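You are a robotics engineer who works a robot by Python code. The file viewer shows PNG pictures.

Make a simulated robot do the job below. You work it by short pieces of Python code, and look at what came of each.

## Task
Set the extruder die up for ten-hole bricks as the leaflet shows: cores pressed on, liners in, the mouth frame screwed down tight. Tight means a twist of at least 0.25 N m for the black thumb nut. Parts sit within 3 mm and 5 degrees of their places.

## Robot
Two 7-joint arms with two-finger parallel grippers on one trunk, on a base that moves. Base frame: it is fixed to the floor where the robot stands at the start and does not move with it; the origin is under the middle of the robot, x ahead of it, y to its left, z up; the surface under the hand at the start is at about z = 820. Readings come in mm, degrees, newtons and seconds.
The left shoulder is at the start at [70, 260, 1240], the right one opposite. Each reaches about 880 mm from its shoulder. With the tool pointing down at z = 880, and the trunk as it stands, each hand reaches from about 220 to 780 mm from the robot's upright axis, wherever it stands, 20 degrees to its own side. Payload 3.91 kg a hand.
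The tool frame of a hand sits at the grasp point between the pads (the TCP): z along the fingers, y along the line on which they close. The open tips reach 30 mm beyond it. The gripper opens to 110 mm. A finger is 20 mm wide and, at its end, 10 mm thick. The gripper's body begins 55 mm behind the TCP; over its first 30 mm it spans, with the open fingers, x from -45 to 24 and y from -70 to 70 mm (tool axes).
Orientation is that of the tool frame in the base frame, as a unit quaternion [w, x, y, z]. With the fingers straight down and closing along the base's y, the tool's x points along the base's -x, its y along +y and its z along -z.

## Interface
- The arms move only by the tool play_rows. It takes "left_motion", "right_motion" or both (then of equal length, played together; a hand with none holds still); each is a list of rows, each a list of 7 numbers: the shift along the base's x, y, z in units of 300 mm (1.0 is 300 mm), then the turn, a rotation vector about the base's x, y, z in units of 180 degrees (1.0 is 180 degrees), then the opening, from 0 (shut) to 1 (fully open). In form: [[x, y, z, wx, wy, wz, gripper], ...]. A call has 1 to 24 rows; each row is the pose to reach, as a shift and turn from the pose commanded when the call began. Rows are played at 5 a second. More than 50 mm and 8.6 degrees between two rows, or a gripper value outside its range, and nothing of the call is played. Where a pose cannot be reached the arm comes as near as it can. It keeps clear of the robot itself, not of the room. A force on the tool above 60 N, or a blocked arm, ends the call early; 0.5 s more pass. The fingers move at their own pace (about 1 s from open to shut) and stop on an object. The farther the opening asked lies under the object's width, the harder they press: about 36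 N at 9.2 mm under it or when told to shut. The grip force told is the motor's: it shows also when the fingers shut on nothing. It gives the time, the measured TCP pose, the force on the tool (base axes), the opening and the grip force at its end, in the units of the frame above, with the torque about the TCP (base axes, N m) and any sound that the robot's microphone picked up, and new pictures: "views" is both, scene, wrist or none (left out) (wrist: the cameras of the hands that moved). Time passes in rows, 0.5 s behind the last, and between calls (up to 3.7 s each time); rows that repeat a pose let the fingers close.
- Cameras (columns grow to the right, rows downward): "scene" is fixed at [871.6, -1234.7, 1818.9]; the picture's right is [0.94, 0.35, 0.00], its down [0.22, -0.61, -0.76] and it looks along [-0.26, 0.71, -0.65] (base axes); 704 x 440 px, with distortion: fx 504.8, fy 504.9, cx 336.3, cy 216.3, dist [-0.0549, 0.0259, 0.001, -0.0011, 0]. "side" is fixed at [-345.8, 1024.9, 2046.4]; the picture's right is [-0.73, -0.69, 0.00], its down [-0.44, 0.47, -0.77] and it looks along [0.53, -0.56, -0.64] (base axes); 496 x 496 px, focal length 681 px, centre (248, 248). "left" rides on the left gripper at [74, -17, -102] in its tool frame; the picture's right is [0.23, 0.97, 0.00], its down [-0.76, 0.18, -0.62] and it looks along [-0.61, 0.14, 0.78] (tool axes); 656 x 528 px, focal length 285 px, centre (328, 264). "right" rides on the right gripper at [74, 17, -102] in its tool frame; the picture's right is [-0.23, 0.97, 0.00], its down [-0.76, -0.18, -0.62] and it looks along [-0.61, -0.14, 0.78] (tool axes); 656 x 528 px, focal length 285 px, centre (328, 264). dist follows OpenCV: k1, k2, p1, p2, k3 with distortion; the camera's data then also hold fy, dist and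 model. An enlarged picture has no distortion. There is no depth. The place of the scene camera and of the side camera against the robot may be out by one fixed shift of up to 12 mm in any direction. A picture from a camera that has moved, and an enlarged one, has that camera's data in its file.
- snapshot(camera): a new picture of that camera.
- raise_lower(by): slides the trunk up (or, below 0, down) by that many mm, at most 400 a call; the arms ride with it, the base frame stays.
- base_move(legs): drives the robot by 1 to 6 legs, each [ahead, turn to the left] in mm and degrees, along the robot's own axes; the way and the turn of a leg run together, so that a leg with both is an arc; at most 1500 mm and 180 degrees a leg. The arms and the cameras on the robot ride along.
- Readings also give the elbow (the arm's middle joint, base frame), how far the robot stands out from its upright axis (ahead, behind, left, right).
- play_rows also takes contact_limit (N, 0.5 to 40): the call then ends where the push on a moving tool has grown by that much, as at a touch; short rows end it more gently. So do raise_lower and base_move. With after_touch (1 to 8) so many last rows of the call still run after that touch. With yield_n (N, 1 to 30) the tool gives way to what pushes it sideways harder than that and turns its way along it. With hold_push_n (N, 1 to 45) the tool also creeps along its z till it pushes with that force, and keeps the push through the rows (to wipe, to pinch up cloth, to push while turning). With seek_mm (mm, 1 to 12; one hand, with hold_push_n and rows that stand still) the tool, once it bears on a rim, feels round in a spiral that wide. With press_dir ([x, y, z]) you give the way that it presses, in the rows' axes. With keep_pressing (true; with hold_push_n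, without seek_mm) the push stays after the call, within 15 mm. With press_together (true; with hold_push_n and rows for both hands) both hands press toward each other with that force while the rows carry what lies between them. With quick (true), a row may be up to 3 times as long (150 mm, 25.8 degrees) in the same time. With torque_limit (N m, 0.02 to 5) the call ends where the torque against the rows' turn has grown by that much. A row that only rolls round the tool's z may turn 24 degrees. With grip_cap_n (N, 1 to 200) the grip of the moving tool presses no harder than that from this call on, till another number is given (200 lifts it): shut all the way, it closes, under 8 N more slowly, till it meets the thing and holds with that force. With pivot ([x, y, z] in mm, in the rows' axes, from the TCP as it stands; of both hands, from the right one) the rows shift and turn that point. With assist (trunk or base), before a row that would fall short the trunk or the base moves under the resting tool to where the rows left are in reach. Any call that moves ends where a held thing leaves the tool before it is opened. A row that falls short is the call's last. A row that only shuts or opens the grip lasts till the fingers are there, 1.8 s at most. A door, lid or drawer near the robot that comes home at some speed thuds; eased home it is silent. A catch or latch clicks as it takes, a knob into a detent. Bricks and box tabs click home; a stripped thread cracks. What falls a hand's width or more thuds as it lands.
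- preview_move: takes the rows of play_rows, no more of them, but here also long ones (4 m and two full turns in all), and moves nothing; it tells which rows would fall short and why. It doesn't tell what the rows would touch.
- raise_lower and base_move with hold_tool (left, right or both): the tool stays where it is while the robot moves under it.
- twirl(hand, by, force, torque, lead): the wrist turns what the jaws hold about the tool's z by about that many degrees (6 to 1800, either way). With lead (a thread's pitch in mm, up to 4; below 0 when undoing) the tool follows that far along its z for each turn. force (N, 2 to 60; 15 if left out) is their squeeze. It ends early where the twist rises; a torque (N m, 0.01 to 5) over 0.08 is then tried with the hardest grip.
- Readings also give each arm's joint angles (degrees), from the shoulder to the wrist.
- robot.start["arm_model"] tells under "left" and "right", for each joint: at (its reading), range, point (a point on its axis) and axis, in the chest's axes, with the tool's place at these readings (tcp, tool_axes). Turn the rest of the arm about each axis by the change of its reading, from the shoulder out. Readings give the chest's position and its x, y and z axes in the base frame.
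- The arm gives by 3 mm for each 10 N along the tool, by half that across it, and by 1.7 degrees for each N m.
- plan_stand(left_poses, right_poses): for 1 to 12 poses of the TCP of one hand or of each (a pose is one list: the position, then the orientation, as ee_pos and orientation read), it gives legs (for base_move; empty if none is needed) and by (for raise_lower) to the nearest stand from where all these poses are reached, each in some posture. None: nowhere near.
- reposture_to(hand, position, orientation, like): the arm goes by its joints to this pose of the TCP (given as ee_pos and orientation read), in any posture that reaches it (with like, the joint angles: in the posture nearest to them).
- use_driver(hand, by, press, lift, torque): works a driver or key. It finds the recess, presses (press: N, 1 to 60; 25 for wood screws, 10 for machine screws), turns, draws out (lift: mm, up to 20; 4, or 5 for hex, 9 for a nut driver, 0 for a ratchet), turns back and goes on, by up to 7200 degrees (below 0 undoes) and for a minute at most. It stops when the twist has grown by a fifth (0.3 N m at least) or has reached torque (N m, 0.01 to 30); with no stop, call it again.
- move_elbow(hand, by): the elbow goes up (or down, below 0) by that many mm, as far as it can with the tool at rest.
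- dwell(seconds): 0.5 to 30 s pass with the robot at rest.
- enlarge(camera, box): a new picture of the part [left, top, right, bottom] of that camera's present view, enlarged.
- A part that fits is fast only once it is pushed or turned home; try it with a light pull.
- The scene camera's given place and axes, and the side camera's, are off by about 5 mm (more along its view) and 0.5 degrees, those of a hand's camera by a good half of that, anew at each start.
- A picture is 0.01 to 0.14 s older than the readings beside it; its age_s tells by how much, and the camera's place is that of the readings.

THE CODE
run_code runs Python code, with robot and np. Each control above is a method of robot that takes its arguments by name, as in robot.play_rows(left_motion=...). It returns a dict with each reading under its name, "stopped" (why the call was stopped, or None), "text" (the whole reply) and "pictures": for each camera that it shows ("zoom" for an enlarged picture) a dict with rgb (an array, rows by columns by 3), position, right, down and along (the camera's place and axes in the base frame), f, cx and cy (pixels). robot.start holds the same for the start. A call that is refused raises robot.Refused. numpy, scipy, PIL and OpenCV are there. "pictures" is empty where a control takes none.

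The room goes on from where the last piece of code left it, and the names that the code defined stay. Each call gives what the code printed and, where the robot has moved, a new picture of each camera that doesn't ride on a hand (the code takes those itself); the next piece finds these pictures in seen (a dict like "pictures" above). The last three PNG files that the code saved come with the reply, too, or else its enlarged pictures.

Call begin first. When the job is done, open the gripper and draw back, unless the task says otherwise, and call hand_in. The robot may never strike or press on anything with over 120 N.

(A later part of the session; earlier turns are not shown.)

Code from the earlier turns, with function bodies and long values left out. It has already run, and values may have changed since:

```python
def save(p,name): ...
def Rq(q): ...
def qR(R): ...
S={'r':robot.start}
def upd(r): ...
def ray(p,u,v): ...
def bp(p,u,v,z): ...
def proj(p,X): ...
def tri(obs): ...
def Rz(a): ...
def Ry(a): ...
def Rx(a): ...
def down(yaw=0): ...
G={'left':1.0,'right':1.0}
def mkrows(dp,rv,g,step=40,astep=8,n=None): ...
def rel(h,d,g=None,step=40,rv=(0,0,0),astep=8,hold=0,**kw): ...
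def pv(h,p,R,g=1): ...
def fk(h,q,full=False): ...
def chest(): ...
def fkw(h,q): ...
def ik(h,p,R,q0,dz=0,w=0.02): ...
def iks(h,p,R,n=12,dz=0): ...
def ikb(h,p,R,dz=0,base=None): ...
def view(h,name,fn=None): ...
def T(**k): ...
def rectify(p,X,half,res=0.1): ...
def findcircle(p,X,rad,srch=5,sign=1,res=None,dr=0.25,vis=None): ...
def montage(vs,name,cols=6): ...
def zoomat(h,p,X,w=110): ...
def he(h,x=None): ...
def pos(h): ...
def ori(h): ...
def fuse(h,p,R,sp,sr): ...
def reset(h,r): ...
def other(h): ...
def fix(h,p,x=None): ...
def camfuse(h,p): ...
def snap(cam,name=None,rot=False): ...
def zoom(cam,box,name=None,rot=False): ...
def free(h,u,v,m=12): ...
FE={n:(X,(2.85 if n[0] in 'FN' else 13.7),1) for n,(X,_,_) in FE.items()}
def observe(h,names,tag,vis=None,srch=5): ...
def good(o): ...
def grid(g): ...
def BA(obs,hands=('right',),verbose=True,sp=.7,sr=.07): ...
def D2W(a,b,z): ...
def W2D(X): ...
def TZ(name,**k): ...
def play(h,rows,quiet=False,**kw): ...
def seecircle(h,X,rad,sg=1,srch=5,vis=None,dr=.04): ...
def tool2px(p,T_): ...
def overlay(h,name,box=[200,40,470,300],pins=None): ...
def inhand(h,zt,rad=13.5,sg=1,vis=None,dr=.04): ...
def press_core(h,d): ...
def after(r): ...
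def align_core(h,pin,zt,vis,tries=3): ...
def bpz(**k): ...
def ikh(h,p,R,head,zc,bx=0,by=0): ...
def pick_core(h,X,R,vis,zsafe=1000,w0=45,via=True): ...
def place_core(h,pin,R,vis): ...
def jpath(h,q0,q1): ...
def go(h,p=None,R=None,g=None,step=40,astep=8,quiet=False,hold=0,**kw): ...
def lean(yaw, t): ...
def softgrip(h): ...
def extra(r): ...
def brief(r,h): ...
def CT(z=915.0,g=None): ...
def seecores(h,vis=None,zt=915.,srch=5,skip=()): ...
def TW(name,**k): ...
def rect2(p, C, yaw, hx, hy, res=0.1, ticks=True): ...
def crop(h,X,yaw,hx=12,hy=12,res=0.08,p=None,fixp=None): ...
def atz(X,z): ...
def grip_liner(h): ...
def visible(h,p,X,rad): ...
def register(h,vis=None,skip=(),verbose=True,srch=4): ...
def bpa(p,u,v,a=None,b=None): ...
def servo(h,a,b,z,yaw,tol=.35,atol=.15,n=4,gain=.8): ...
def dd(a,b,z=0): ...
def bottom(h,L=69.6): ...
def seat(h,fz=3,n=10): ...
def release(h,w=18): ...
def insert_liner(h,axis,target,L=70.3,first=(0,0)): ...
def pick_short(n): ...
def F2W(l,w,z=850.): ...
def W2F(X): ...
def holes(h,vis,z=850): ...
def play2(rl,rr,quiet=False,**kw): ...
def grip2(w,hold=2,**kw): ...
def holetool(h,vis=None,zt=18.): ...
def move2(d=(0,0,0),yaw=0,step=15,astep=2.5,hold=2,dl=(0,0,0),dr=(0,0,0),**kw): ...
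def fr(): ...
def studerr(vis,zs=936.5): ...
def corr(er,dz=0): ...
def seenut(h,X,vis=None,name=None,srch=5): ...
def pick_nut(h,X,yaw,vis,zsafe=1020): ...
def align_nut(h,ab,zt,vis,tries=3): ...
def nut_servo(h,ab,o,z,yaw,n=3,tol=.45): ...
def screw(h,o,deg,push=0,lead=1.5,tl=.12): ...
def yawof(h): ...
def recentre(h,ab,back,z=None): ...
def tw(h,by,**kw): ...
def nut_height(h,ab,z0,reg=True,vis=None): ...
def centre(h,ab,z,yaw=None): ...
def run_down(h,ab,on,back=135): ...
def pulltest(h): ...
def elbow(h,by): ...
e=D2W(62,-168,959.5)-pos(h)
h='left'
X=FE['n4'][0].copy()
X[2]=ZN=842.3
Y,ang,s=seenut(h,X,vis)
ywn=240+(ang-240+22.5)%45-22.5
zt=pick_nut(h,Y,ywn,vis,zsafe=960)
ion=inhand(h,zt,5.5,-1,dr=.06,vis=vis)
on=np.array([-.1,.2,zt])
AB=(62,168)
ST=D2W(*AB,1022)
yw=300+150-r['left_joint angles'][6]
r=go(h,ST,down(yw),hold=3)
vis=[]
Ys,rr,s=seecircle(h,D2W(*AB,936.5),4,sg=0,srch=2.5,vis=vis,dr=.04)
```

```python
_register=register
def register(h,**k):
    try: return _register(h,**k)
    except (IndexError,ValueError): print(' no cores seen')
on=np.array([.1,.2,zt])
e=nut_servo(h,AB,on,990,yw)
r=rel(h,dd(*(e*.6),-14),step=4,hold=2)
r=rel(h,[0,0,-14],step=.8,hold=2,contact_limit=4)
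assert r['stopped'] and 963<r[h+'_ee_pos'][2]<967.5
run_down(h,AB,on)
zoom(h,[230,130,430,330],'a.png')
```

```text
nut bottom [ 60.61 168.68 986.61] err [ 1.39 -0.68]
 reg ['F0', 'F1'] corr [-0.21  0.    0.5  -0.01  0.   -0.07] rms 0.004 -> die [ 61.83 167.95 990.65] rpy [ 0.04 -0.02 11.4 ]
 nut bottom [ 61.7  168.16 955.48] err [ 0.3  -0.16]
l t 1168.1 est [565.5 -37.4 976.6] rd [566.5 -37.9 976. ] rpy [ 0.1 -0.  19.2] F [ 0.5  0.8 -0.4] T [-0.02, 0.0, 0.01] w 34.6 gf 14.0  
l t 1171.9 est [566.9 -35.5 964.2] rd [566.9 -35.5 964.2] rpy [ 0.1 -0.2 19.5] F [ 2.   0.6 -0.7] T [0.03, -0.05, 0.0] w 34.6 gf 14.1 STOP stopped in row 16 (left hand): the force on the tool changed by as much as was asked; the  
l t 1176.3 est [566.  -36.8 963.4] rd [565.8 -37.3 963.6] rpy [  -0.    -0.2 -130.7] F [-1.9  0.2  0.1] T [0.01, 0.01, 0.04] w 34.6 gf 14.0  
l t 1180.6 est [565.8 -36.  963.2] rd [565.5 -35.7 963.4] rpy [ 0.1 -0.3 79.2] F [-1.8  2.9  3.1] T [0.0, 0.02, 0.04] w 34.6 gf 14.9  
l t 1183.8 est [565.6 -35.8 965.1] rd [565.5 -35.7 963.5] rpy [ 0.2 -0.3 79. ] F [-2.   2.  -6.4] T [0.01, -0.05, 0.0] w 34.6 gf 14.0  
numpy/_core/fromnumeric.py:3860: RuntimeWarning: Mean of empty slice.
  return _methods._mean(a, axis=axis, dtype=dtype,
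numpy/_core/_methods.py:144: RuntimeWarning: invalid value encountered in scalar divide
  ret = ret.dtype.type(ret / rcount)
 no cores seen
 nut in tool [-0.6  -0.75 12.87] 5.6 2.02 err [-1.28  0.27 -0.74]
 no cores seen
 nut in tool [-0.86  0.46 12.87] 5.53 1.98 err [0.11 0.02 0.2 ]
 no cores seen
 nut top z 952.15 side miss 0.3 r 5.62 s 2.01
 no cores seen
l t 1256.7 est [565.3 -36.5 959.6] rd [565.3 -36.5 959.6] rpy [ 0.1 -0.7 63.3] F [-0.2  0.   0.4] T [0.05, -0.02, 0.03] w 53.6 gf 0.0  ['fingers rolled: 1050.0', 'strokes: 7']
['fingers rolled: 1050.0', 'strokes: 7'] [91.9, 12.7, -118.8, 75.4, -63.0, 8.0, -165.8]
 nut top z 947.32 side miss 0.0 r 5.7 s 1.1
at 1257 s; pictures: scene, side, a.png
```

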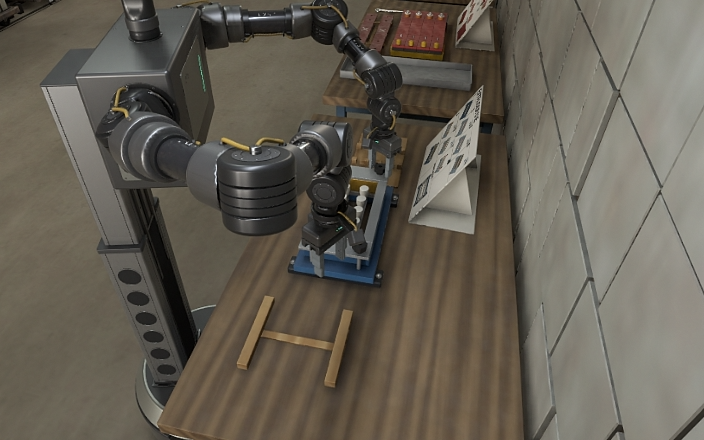

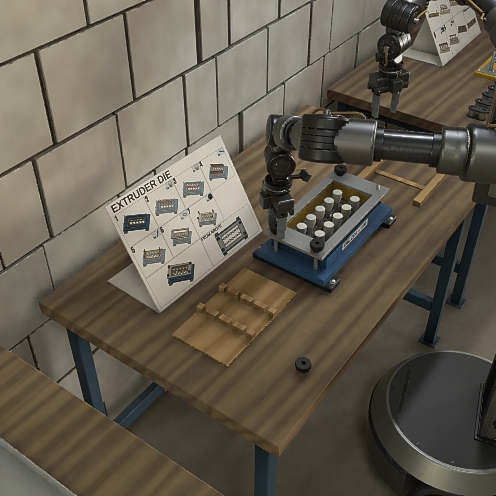

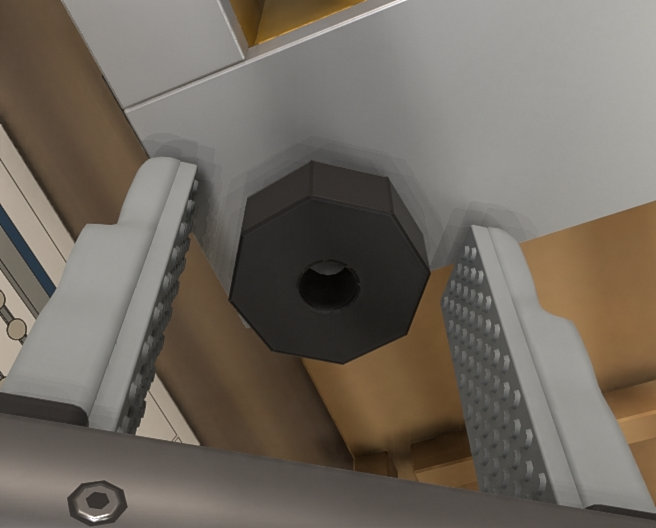

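```python
print(S['r']['text'] if 'text' in S['r'] else S['r'].keys())
snap('left','l.png')
```

```text
time_s: 1256.7
left_ee_pos: [565.3, -36.5, 959.6]
left_orientation: [0.005, -0.525, 0.851, 0.004]
left_contact_force: [-0.2, 0.0, 0.4]
left_mean force: [-0.09, 0.29, -0.03]
left_wrist_torque: [0.05, -0.02, 0.03]
left_width: 53.6
left_finger_force: 0.0
left_joint angles: [91.9, 12.7, -118.8, 75.4, -63.0, 8.0, -165.8]
left_elbow: [372.2, 50.5, 1326.1]
right_ee_pos: [605.6, -555.8, 1081.5]
right_orientation: [0.0, 0.983, -0.183, 0.0]
right_contact_force: [0.4, 0.3, 0.2]
right_mean force: [-0.02, -0.06, 0.04]
right_wrist_torque: [0.02, -0.02, 0.03]
right_width: 53.6
right_finger_force: 0.1
right_joint angles: [111.9, 50.6, -118.0, 127.8, -73.2, 4.3, 29.1]
right_elbow: [595.9, -781.6, 1413.8]
trunk travel left (down, up): [-839.0, 101.0]
robot x, y, heading: [85.9, -415.5, 23.5]
stands out: [643.0, 284.0, 398.0, 612.0]
chest position: [89.0, -417.0, 1329.8]
chest axes: [[0.9168, 0.3995, -0.0002], [-0.3995, 0.9168, 0.0001], [0.0002, 0.0, 1.0]]
fingers rolled: 1050.0
strokes: 7
at 1257 s; pictures: l.png
```

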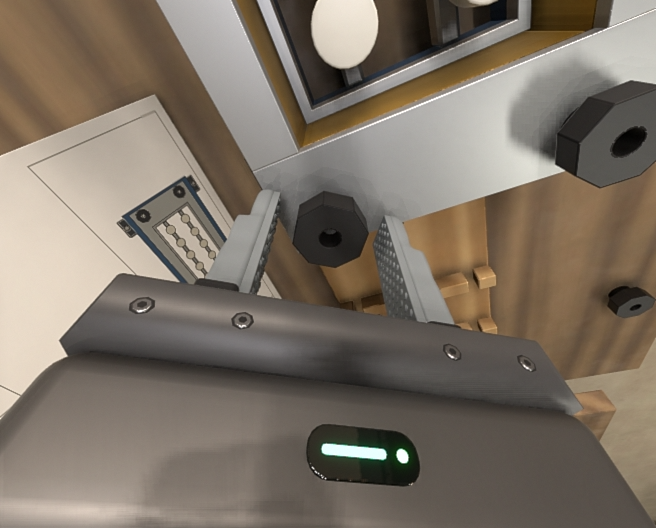

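```python
h='left'
n=7
r=play(h,[[0,0,0,0,0,135*i/n/180,G[h]] for i in list(range(1,n+1))+[n,n]])
print(r[h+'_joint angles'])
register(h)
centre(h,(62,168),959.5)
print(pos(h),yawof(h))
r=tw(h,360,force=15,torque=.08,lead=1.5)
nut_height(h,(62,168),947)
snap('left','l.png')
```

```text
l t 1258.7 est [565.6 -37.  960. ] rd [565.3 -36.9 960. ] rpy [   0.1   -0.7 -161.5] F [ 0.5 -0.4 -0.3] T [0.0, -0.01, 0.02] w 53.6 gf 0.1  
[86.9, 13.9, -109.4, 71.5, -70.2, 4.1, -36.2]
 no cores seen
 no cores seen
[565.26 -36.98 959.45] -161.43140825436092
l t 1274.4 est [565.4 -36.9 959.6] rd [565.4 -36.9 959.6] rpy [  0.2  -0.  106.4] F [ 0.9 -0.7  0.8] T [-0.01, -0.01, 0.01] w 53.6 gf 0.1 STOP the twist at the wrist rose to the torque asked for ['fingers rolled: 83.0', 'strokes: 3']
['fingers rolled: 83.0', 'strokes: 3', 'stopped: the twist at the wrist rose to the torque asked for'] [94.2, 10.9, -126.2, 75.9, -56.3, 12.3, -119.8]
 nut top z 946.6 side miss 0.09 r 5.65 s 1.34
at 1274 s; pictures: scene, side, l.png
```

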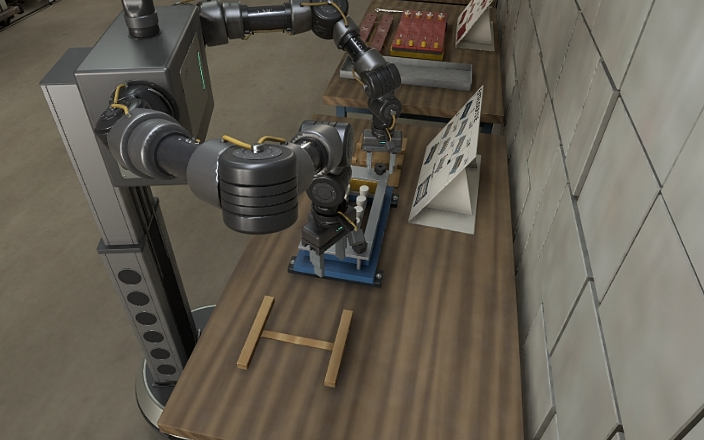

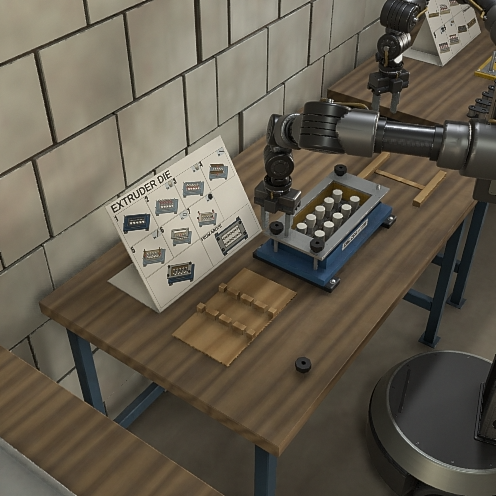

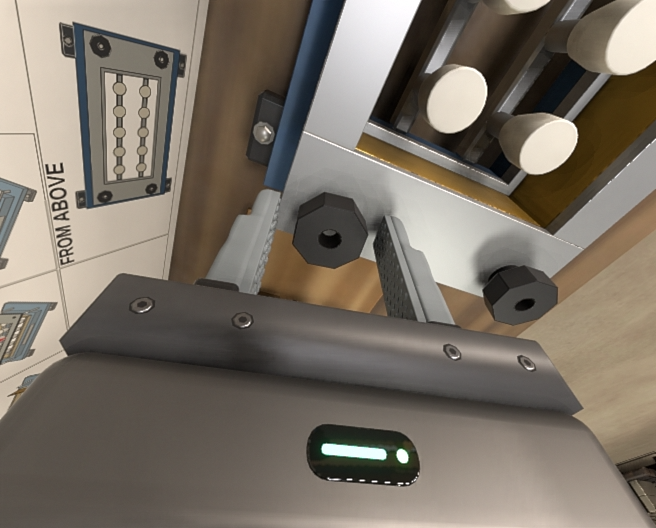

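```python
rel(h,[0,0,90],step=15)
print(FE['n2'],ZN)
# turn wrist back toward mid range
n=10
r=play(h,[[0,0,0,0,0,100*i/n/180,G[h]] for i in list(range(1,n+1))+[n]])
print(r[h+'_joint angles'],yawof(h))
for yw in (180,200,220,240):
    print(yw, ikh(h,[268,201,855],down(yw),23.5,1320,85.9,-415.5))
```

```text
l t 1276.0 est [ 565.8  -37.9 1049.4] rd [ 565.2  -39.5 1049. ] rpy [  0.1  -0.  106.4] F [0.6 0.7 0.4] T [0.04, -0.01, -0.01] w 53.6 gf 0.1  
(array([267.85, 200.7 , 842.88]), 5.4, -1) 842.3
l t 1278.7 est [ 565.5  -36.5 1049.2] rd [ 565.3  -35.7 1049.1] rpy [   0.1   -0.1 -153.7] F [-0.6  0.   0.1] T [-0.02, -0.04, 0.02] w 53.6 gf 0.1  
[99.6, 15.1, -113.7, 80.3, -70.3, 12.8, -22.0] -153.69908367321074
180 (np.float64(0.0), 24, [66.0, 65.0, -98.0, 94.0, -60.0, -12.0, -87.0])
200 (np.float64(0.0), 24, [65.0, 65.0, -98.0, 94.0, -60.0, -12.0, -67.0])
220 (np.float64(0.0), 25, [68.0, 65.0, -102.0, 95.0, -59.0, -11.0, -46.0])
240 (np.float64(0.0), 24, [66.0, 65.0, -99.0, 94.0, -60.0, -12.0, -27.0])
at 1279 s; pictures: scene, side
```

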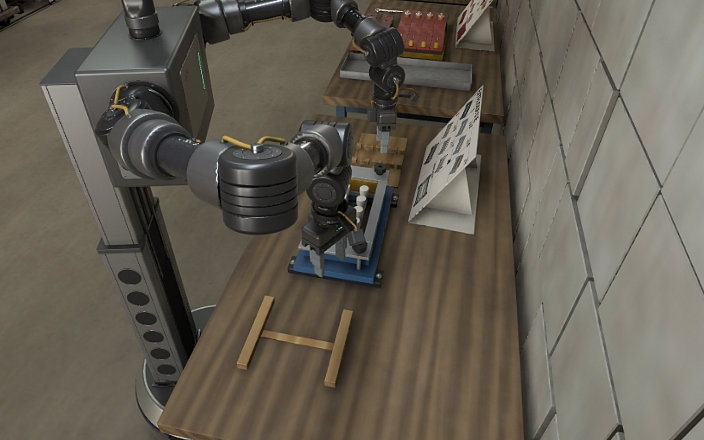

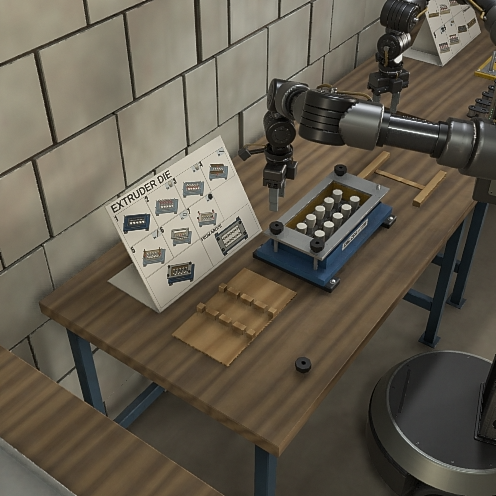

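```python
X=np.array([267.85,200.7,ZN])
r=go(h,[400,110,1040],down(225),g=50/110,step=35)
print(r[h+'_joint angles'])
r=go(h,[X[0],X[1],1000],down(240),step=35,hold=1)
print(r[h+'_joint angles'])
r=go(h,[X[0],X[1],ZN+70],down(240),step=25,hold=2)
print(r[h+'_joint angles'])
vis=[]
Y,ang,s=seenut(h,X,vis,srch=12)
montage(vis,'m.png',1)
snap(h,'l.png')
```

```text
l t 1281.4 est [ 400.9  109.8 1040.7] rd [ 401.3  109.7 1041. ] rpy [  -0.     0.2 -135. ] F [ 0.1 -0.2 -0.3] T [-0.01, -0.05, 0.03] w 49.6 gf 0.2  
[101.4, 48.0, -114.9, 105.9, -72.1, 2.6, -12.0]
l t 1283.1 est [ 267.5  199.  1000.3] rd [ 267.3  198.1 1000.4] rpy [  -0.1   -0.3 -120.1] F [ 0.3 -0.2 -0.2] T [0.01, 0.01, -0.02] w 49.6 gf 0.0  
[98.3, 70.8, -116.9, 108.9, -71.2, -3.2, -16.8]
l t 1285.2 est [267.8 201.9 911.3] rd [267.8 203.1 910.3] rpy [   0.1    0.  -120. ] F [0.2 0.4 0.6] T [0.01, 0.03, 0.02] w 49.6 gf 0.1  
[84.8, 66.7, -118.5, 100.4, -57.3, -7.7, -21.5]
 nut [267.98 200.38 842.3 ] r 5.66 s 2.08 flat normal 9.5 apothem 17.4 2.37
at 1285 s; pictures: scene, side, m.png, l.png
```

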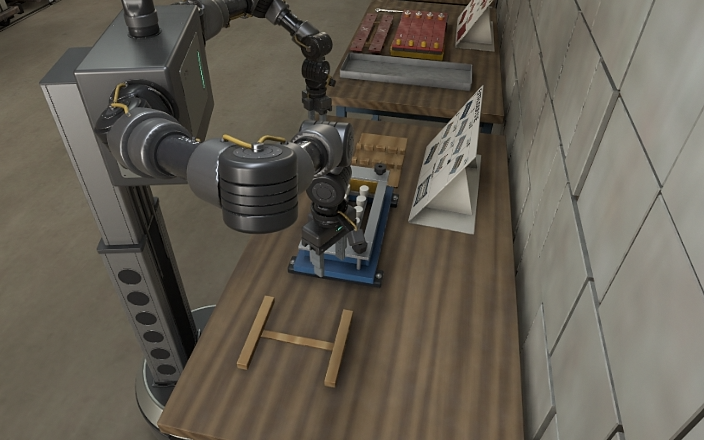

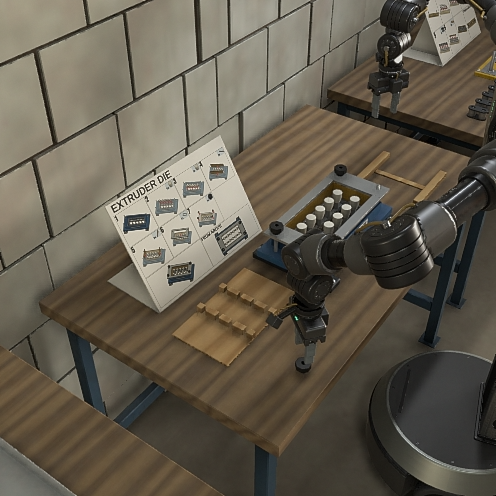

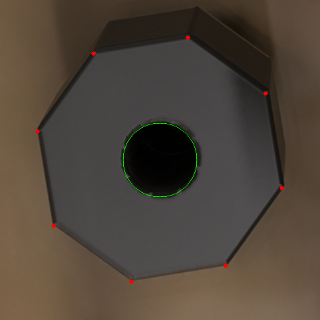

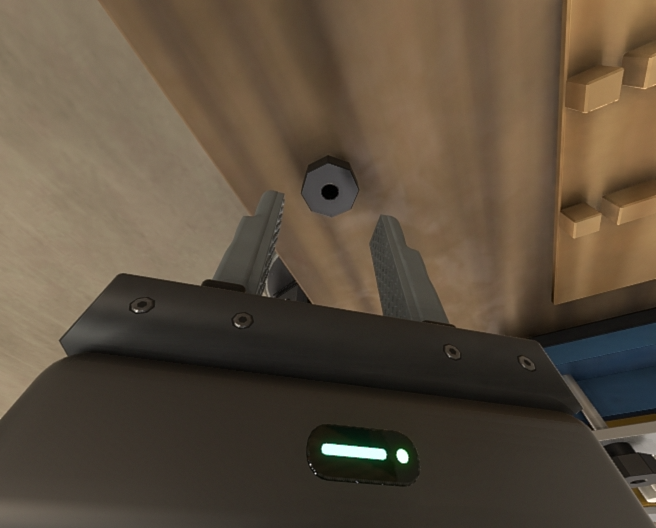

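```python
y0=240;ywn=y0+(ang-y0+22.5)%45-22.5;print(ywn)
vis=[]
zt=pick_nut(h,Y,ywn,vis,zsafe=1040)
on,rr,s=inhand(h,zt,5.5,-1,dr=.06);print(zt,on,rr,s)
snap(h,'l.png')
```

```text
234.5
 nut [268.1  199.55 842.3 ] r 5.65 s 2.08 flat normal 10.0 apothem 17.5 2.16
 before grip [ 0.43  0.14 12.37] 5.66 2.1
l t 1292.6 est [268.  199.7 854.9] rd [268.4 199.5 854.8] rpy [   0.     0.1 -125. ] F [-0.7  0.1  0.1] T [0.02, 0.02, -0.01] w 34.6 gf 13.9  
l t 1295.2 est [ 267.9  200.1 1039.9] rd [ 267.8  200.3 1039.9] rpy [   0.1    0.2 -125.1] F [ 0.1 -0.1 -0.7] T [0.02, -0.01, 0.0] w 34.6 gf 14.2  
12.585646778893988 [ 0.9   0.47 12.59] 5.6495479271725895 1.8556404662357175
at 1295 s; pictures: scene, side, l.png
```

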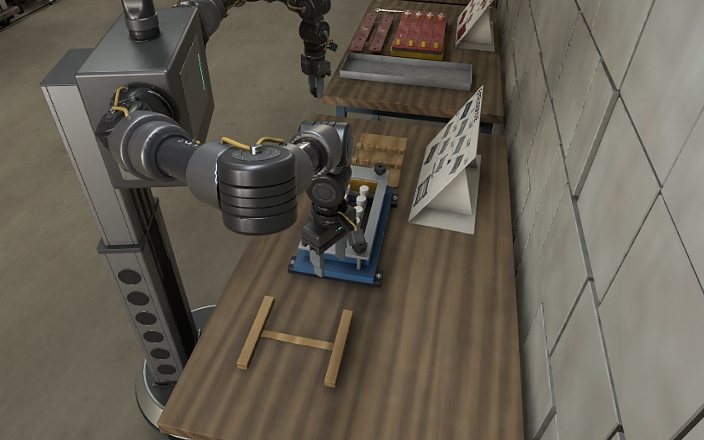

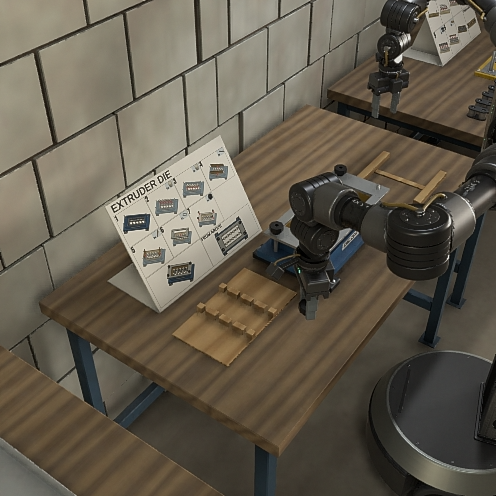

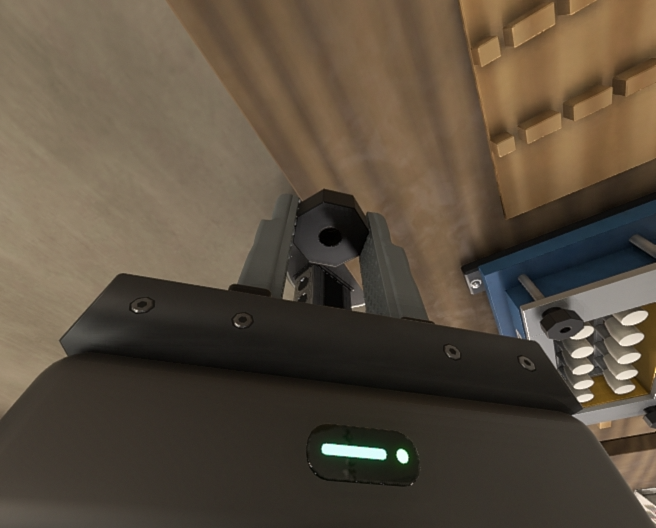

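```python
T=D2W(-62,-168,960);print(T)
for hd in (0,-10,-20,-30):
    print(hd,[ikh(h,T,down(yw),hd,1320,85.9,-415.5) for yw in (180,)])
r=go(h,[390,10,1050],down(215),step=30,hold=1);print(r[h+'_joint angles'],r[h+'_width'])
```

```text
[ 488.43 -386.99  960.  ]
0 [(np.float64(0.0), 22, [95.0, -0.0, -117.0, 109.0, -62.0, -4.0, 17.0])]
-10 [(np.float64(0.0), 22, [95.0, 9.0, -120.0, 119.0, -62.0, -9.0, 26.0])]
-20 [(np.float64(0.0), 15, [95.0, 19.0, -122.0, 129.0, -63.0, -14.0, 35.0])]
-30 [(np.float64(0.0), 6, [95.0, 29.0, -125.0, 138.0, -64.0, -21.0, 43.0])]
l t 1297.5 est [ 391.2    9.9 1049.8] rd [ 391.8    9.8 1049.7] rpy [   0.    0. -145.] F [ 0.2  0.7 -0.5] T [-0.01, 0.02, 0.0] w 34.6 gf 13.8  
[103.5, 39.9, -112.9, 121.4, -72.6, 1.5, 1.1] 34.6
at 1298 s; pictures: scene, side
```

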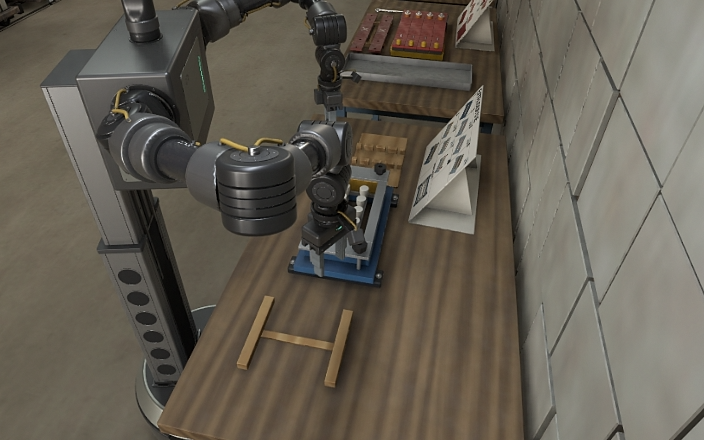

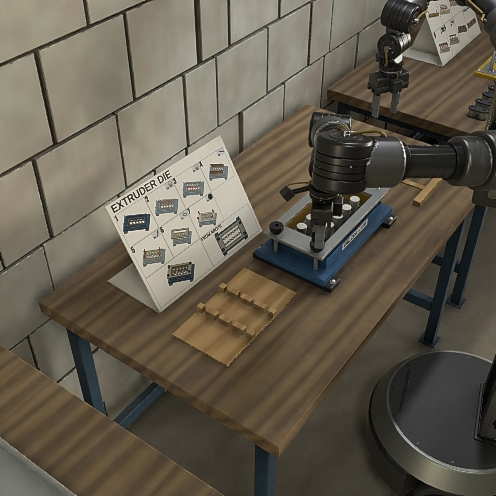

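```python
r=robot.base_move(legs=[[0,-31]]);after(r)
print(r['robot x, y, heading'],r['stopped'],r['left_ee_pos'],r['right_ee_pos'],r['left_width'])
r=go(h,[T[0],T[1],1040],down(185),step=30,hold=2);print(r[h+'_joint angles'])
register(h)
snap(h,'l.png')
```

```text
base [86.7, -417.0, -7.5] chest [89.5, -416.9, 1324.3] stop None []
l t 1299.6 est [ 567.7 -208.  1050. ] rd [ 567.7 -208.  1050. ] rpy [   0.     0.  -176.1] F [ 0.5  0.2 -1. ] T [0.03, -0.02, 0.02] w 34.6 gf 14.2  
r t 1299.6 est [ 459.6 -800.3 1081. ] rd [ 459.6 -800.3 1081. ] rpy [  0.   0. 128.] F [-0.2  0.5 -0.2] T [-0.01, 0.01, -0.04] w 53.6 gf 0.1  
[86.7, -417.0, -7.5] None [567.7, -208.0, 1050.0] [459.6, -800.3, 1081.0] 34.6
l t 1301.8 est [ 487.5 -387.1 1040.2] rd [ 487.1 -387.1 1040.3] rpy [   0.2   -0.1 -175. ] F [-0.3  0.5  0.5] T [0.02, -0.01, -0.01] w 34.6 gf 14.7  
[101.4, 9.7, -108.7, 123.3, -69.7, 0.4, 34.3]
 reg ['N2', 'N3', 'N4'] corr [-0.38 -0.78 -0.6  -0.04  0.    0.07] rms 0.015 -> die [ -64.07 -168.74 1039.73] rpy [  0.22  -0.15 177.26]
at 1302 s; pictures: scene, side, l.png
```

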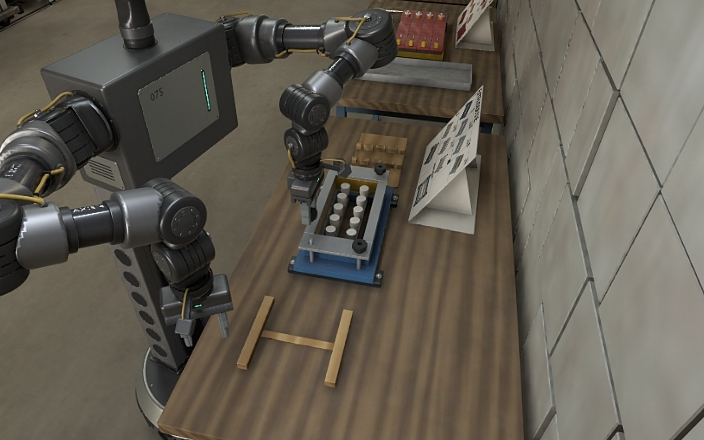

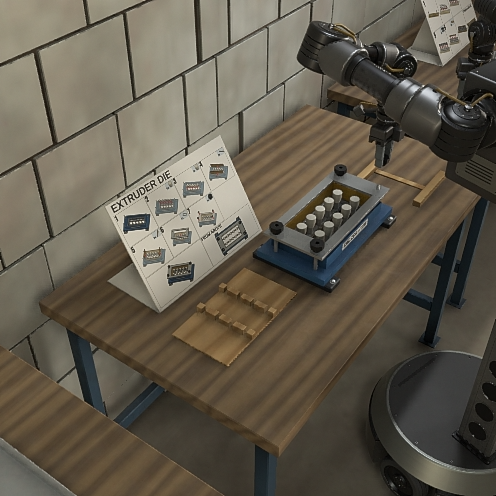

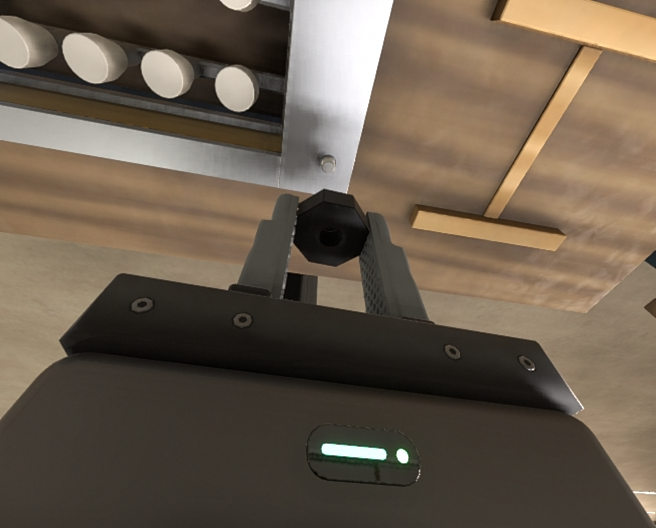

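```python
AB=(-62,-168)
n=12
r=play(h,[[0,0,0,0,0,115*i/n/180,G[h]] for i in list(range(1,n+1))+[n,n]]);print(r[h+'_joint angles'],yawof(h))
register(h)
yw=yawof(h)
on,rr,s=inhand(h,zt,5.5,-1,dr=.06);print(on,rr,s)
e=nut_servo(h,AB,on,990,yw)
print(S['r'][h+'_joint angles'])
snap(h,'l.png')
```

```text
l t 1304.8 est [ 487.4 -388.1 1039.6] rd [ 487.9 -388.1 1039.5] rpy [  0.1  -0.1 -59.9] F [ 1.2 -0.5 -0.7] T [0.01, 0.02, -0.01] w 34.6 gf 14.0  
[100.4, 9.9, -108.6, 123.0, -70.3, -0.2, 148.8] -59.933918957097056
 reg ['F2', 'F3', 'N3', 'F4', 'N4'] corr [-0.44  1.15 -0.11  0.04 -0.    0.02] rms 0.016 -> die [ -63.35 -167.95 1039.48] rpy [  0.07  -0.   -67.75]
[ 1.08  0.36 12.59] 5.469205439599928 1.780438569812087
 nut bottom [ -63.39 -166.79 1004.59] err [ 1.39 -1.21]
 reg ['F3', 'N3', 'F4', 'N4'] corr [-0.46  0.01 -0.22  0.09  0.02 -0.06] rms 0.022 -> die [ -62.32 -169.17  989.72] rpy [  0.04   0.1  -67.89]
 nut bottom [ -62.39 -167.97  954.84] err [ 0.39 -0.03]
[94.7, 8.8, -112.8, 119.1, -68.4, -6.2, 145.4]
at 1307 s; pictures: scene, side, l.png
```

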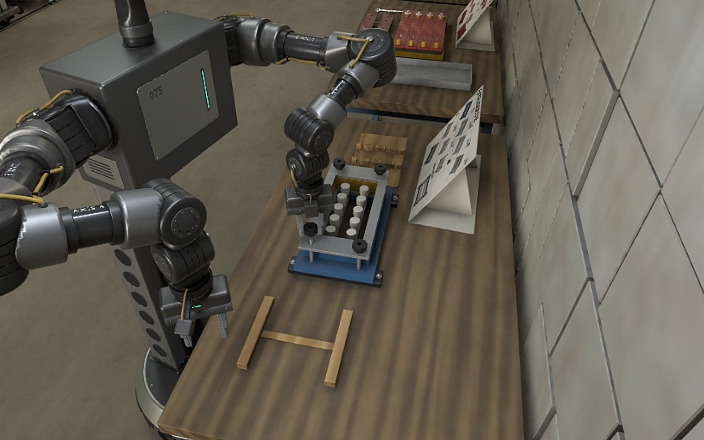

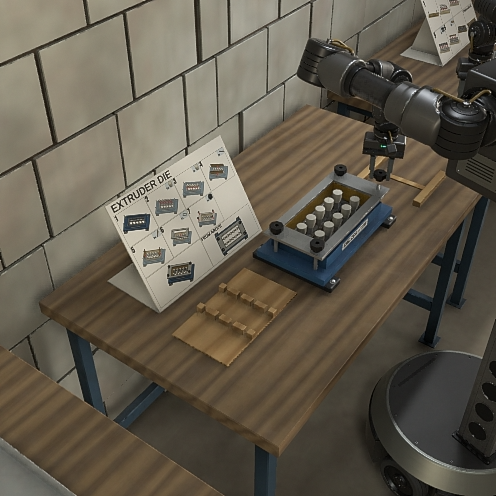

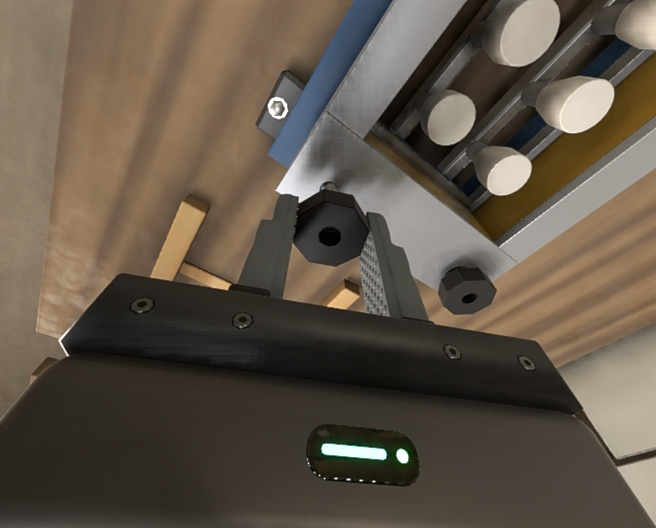

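```python
rel(h,dd(.3,0,-14),step=5,hold=3);register(h)
C=W2D(pos(h)+ori(h).apply(on+[0,0,22.3]));print(C)
e=np.array(AB)-C[:2]
if np.abs(e).max()>.5:
    rel(h,dd(*(e*.75),0),hold=3);register(h);print(W2D(pos(h)+ori(h).apply(on+[0,0,22.3])))
r=rel(h,[0,0,-14],step=.8,contact_limit=4)
register(h)
print(W2D(pos(h)+ori(h).apply(on+[0,0,22.3])))
snap(h,'l.png')
```

```text
l t 1308.1 est [ 488.7 -388.2  975.8] rd [ 489.9 -388.6  976.9] rpy [  0.    0.1 -60. ] F [ 0.   0.4 -1. ] T [0.01, -0.03, -0.01] w 34.6 gf 13.7  
 reg ['F3', 'N3', 'F4', 'N4'] corr [ 0.16 -0.34  0.17  0.04  0.02  0.04] rms 0.014 -> die [ -61.71 -169.65  976.07] rpy [ -0.     0.13 -67.83]
[ -61.81 -168.44  941.18]
l t 1311.8 est [ 489.9 -387.8  964.7] rd [ 489.9 -387.8  964.7] rpy [ -0.2   0.  -60. ] F [ 0.3 -0.5 -0.4] T [0.0, -0.02, 0.01] w 34.6 gf 13.7 STOP stopped in row 16 (left hand): the force on the tool changed by as much as was asked; the  
 reg ['F3', 'N3', 'F4', 'N4'] corr [-0.91 -0.5   0.27  0.1  -0.05  0.04] rms 0.02 -> die [ -61.6  -169.73  965.16] rpy [ -0.07   0.12 -67.84]
[ -61.74 -168.54  930.27]
at 1312 s; pictures: scene, side, l.png
```

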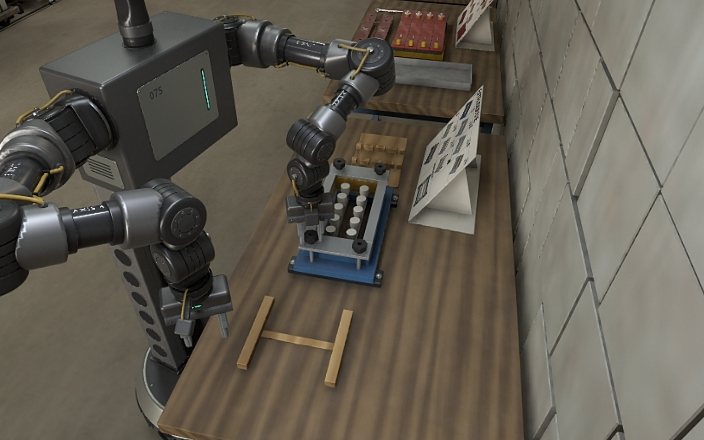

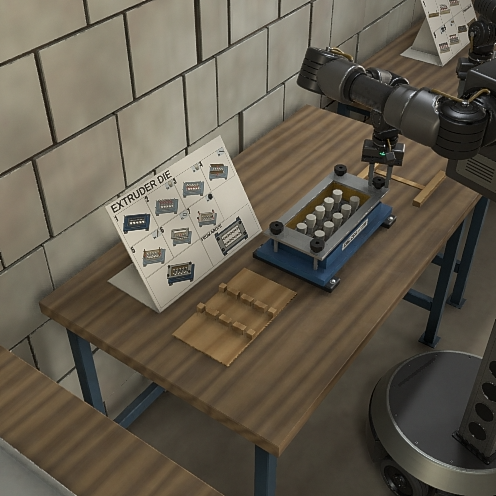

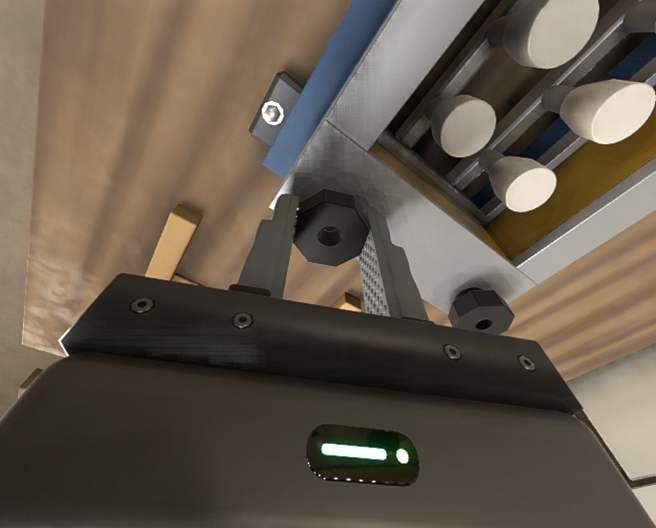

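```python
zn=run_down(h,AB,on)
print(zn,S['r'][h+'_joint angles'],yawof(h))
snap(h,'l.png')
```

```text
l t 1316.0 est [ 488.  -386.1  964. ] rd [ 487.9 -385.8  964.1] rpy [ -0.1   0.1 149.9] F [-2.3 -0.4  1.7] T [0.03, 0.01, 0.03] w 34.6 gf 14.4  
l t 1320.3 est [ 489.9 -387.3  963.3] rd [ 489.9 -387.3  963.3] rpy [ 0.   0.1 -0. ] F [-1.6  0.9 -0.7] T [0.04, 0.02, 0.03] w 34.6 gf 13.8  
l t 1322.5 est [ 489.9 -387.3  964.5] rd [ 489.9 -387.3  963.3] rpy [0.1 0.1 0. ] F [-1.4  0.9 -5.9] T [-0.03, -0.01, -0.08] w 34.6 gf 13.7  
 reg ['F3', 'F4', 'N4'] corr [ 0.09  0.34 -0.38 -0.1   0.05 -0.04] rms 0.02 -> die [ -60.04 -168.48  962.87] rpy [  0.23   0.09 127.18]
 nut in tool [-2.32  1.52 12.59] 5.95 1.02 err [-2.01  0.21  0.43]
 reg ['F3', 'N3', 'F4', 'N4'] corr [-0.09 -0.47  0.57  0.04  0.1   0.09] rms 0.031 -> die [ -61.73 -168.64  963.72] rpy [  0.25  -0.03 127.29]
 nut in tool [-0.83 -0.02 12.58] 5.93 1.04 err [-0.36  0.59 -0.42]
 reg ['F3', 'N3', 'F4', 'N4'] corr [-0.    0.49  0.01 -0.01  0.02 -0.03] rms 0.014 -> die [ -61.93 -167.57  963.38] rpy [  0.24  -0.01 127.25]
 nut in tool [-0.1   0.45 12.59] 5.95 1.08 err [-0.01 -0.44 -0.08]
 nut top z 951.29 side miss 0.15 r 5.88 s 0.93
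l t 1394.4 est [ 488.8 -388.5  957.8] rd [ 488.8 -388.5  957.8] rpy [0.  0.2 4.6] F [ 0.1 -0.2  0.2] T [-0.02, -0.03, 0.03] w 53.5 gf 0.1  ['fingers rolled: 1030.0', 'strokes: 7']
['fingers rolled: 1030.0', 'strokes: 7'] [82.1, 11.3, -102.8, 115.0, -80.2, -12.9, -154.5]
 nut top z 948.5 side miss 0.47 r 5.74 s 0.77
948.5033735918303 [82.1, 11.3, -102.8, 115.0, -80.2, -12.9, -154.5] 4.659458077465814
at 1394 s; pictures: scene, side, l.png
```

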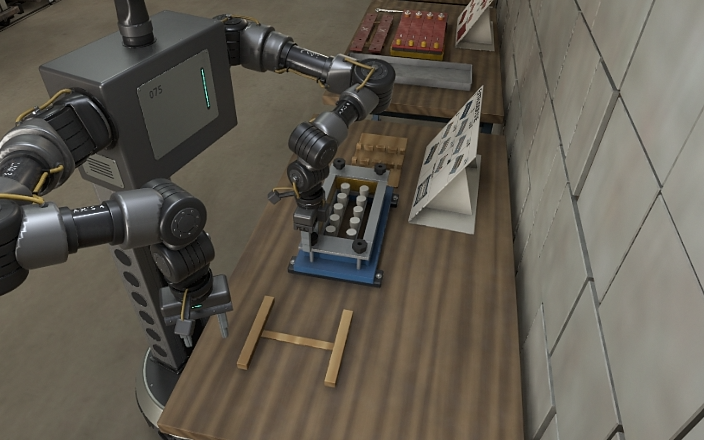

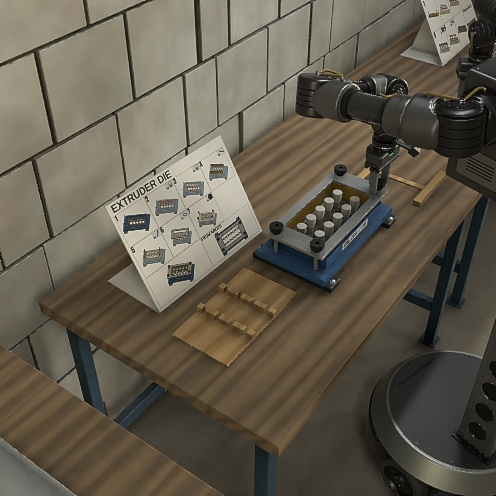

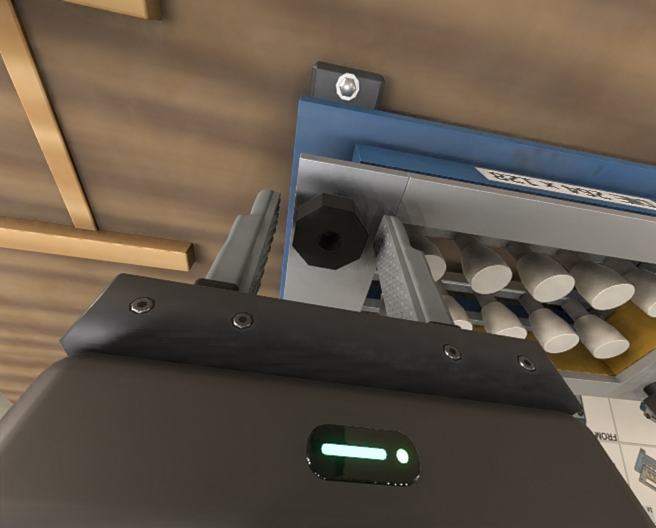

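```python
n=9
r=play(h,[[0,0,0,0,0,180*i/n/180,G[h]] for i in list(range(1,n+1))+[n,n]])
print(r[h+'_joint angles'])
register(h)
centre(h,AB,959.5)
print(pos(h),yawof(h))
r=tw(h,360,force=15,torque=.08,lead=1.5)
nut_height(h,AB,947)
snap('left','l.png')
```

```text
l t 1396.9 est [ 488.6 -388.   958.2] rd [ 488.6 -388.5  957.8] rpy [   0.     0.3 -175.1] F [ 0.4 -0.1  0.5] T [0.01, -0.04, 0.04] w 53.5 gf 0.1  
[88.1, 9.3, -112.3, 115.8, -70.2, -11.7, 27.3]
 reg ['N3', 'N4'] corr [-1.09  1.43 -0.57 -0.01  0.01  0.17] rms 0.008 -> die [ -62.96 -167.43  957.58] rpy [  0.04   0.28 177.23]
 reg ['N3', 'N4'] corr [-1.51 -0.05 -0.81 -0.04  0.01 -0.18] rms 0.014 -> die [ -61.07 -168.01  959.66] rpy [  0.12  -0.03 176.98]
 reg ['N3', 'N4'] corr [-0.28 -0.38 -0.31 -0.01  0.   -0.02] rms 0.001 -> die [ -61.98 -168.38  959.37] rpy [  0.18  -0.07 176.98]
[ 488.5  -387.37  959.37] -175.1694348456047
l t 1413.3 est [ 489.3 -386.6  959.5] rd [ 489.3 -386.6  959.5] rpy [  0.3  -0.  136.3] F [ 0.3  0.  -0.6] T [0.0, 0.06, -0.03] w 52.9 gf 0.1 STOP the twist at the wrist rose to the torque asked for ['fingers rolled: 108.0', 'strokes: 3']
['fingers rolled: 108.0', 'strokes: 3', 'stopped: the twist at the wrist rose to the torque asked for'] [87.7, 9.7, -111.4, 115.4, -70.8, -11.1, -22.1]
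 nut top z 946.65 side miss 0.23 r 5.8 s 0.94
at 1413 s; pictures: scene, side, l.png
```

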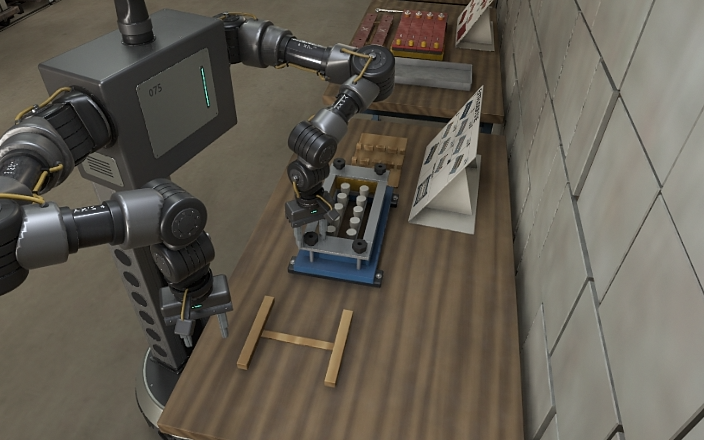

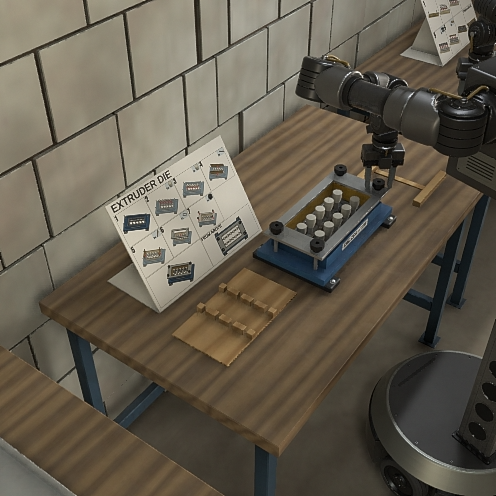

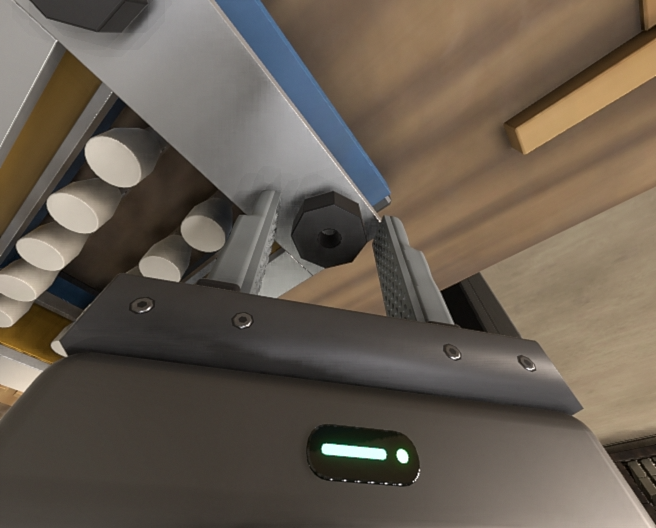

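```python
zoom('side',[100,130,270,310],'z1.png')
zoom('side',[245,150,405,310],'z2.png')
```

```text
at 1413 s; pictures: z1.png, z2.png
```

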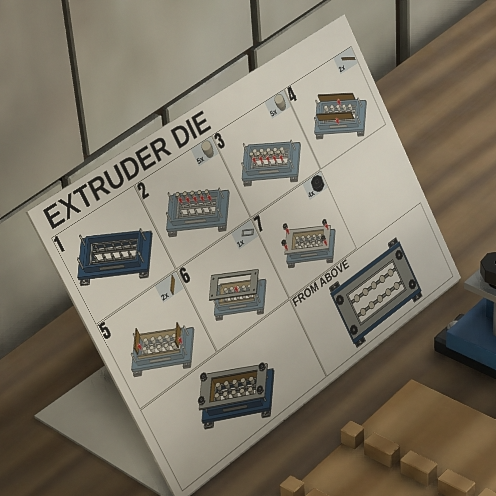

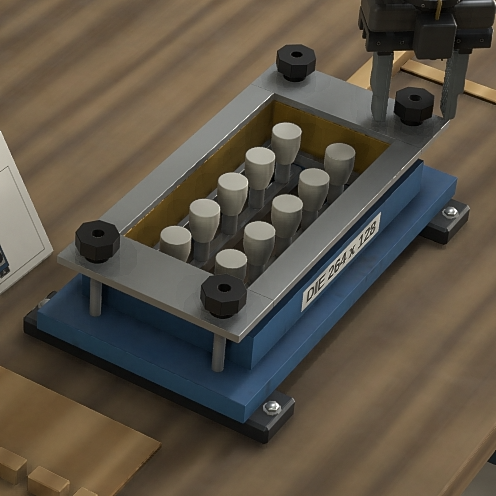

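```python
def meanT(h,n=3):
    Ts=[];Fs=[]
    for i in range(n):
        r=upd(robot.dwell(seconds=.5));Ts.append(r[h+'_wrist_torque']);Fs.append(r[h+'_contact_force'])
    return np.mean(Ts,0),np.mean(Fs,0)
vis=[]
register(h)
Y,ang,s=seenut(h,D2W(*AB,947),vis,srch=3)
print(W2D(Y),ang,yawof(h),(ang-yawof(h)+22.5)%45-22.5)
montage(vis,'m.png',1)
print(meanT(h,4))
```

```text
reg ['F3', 'F4', 'N4'] corr [ 0.04 -0.01  0.1  -0.02  0.03  0.02] rms 0.009 -> die [ -61.95 -167.64  959.24] rpy [  0.38  -0.06 128.48]
 nut [ 488.42 -387.12  947.  ] r 5.88 s 1.06 flat normal 31.5 apothem 17.6 2.72
[ -62.02 -168.13  947.  ] 31.5 136.3322790570333 -14.832279057033304
(array([-0.01, -0.02, -0.  ]), array([ 0.17, -0.35,  0.17]))
at 1415 s; pictures: scene, side, m.png
```

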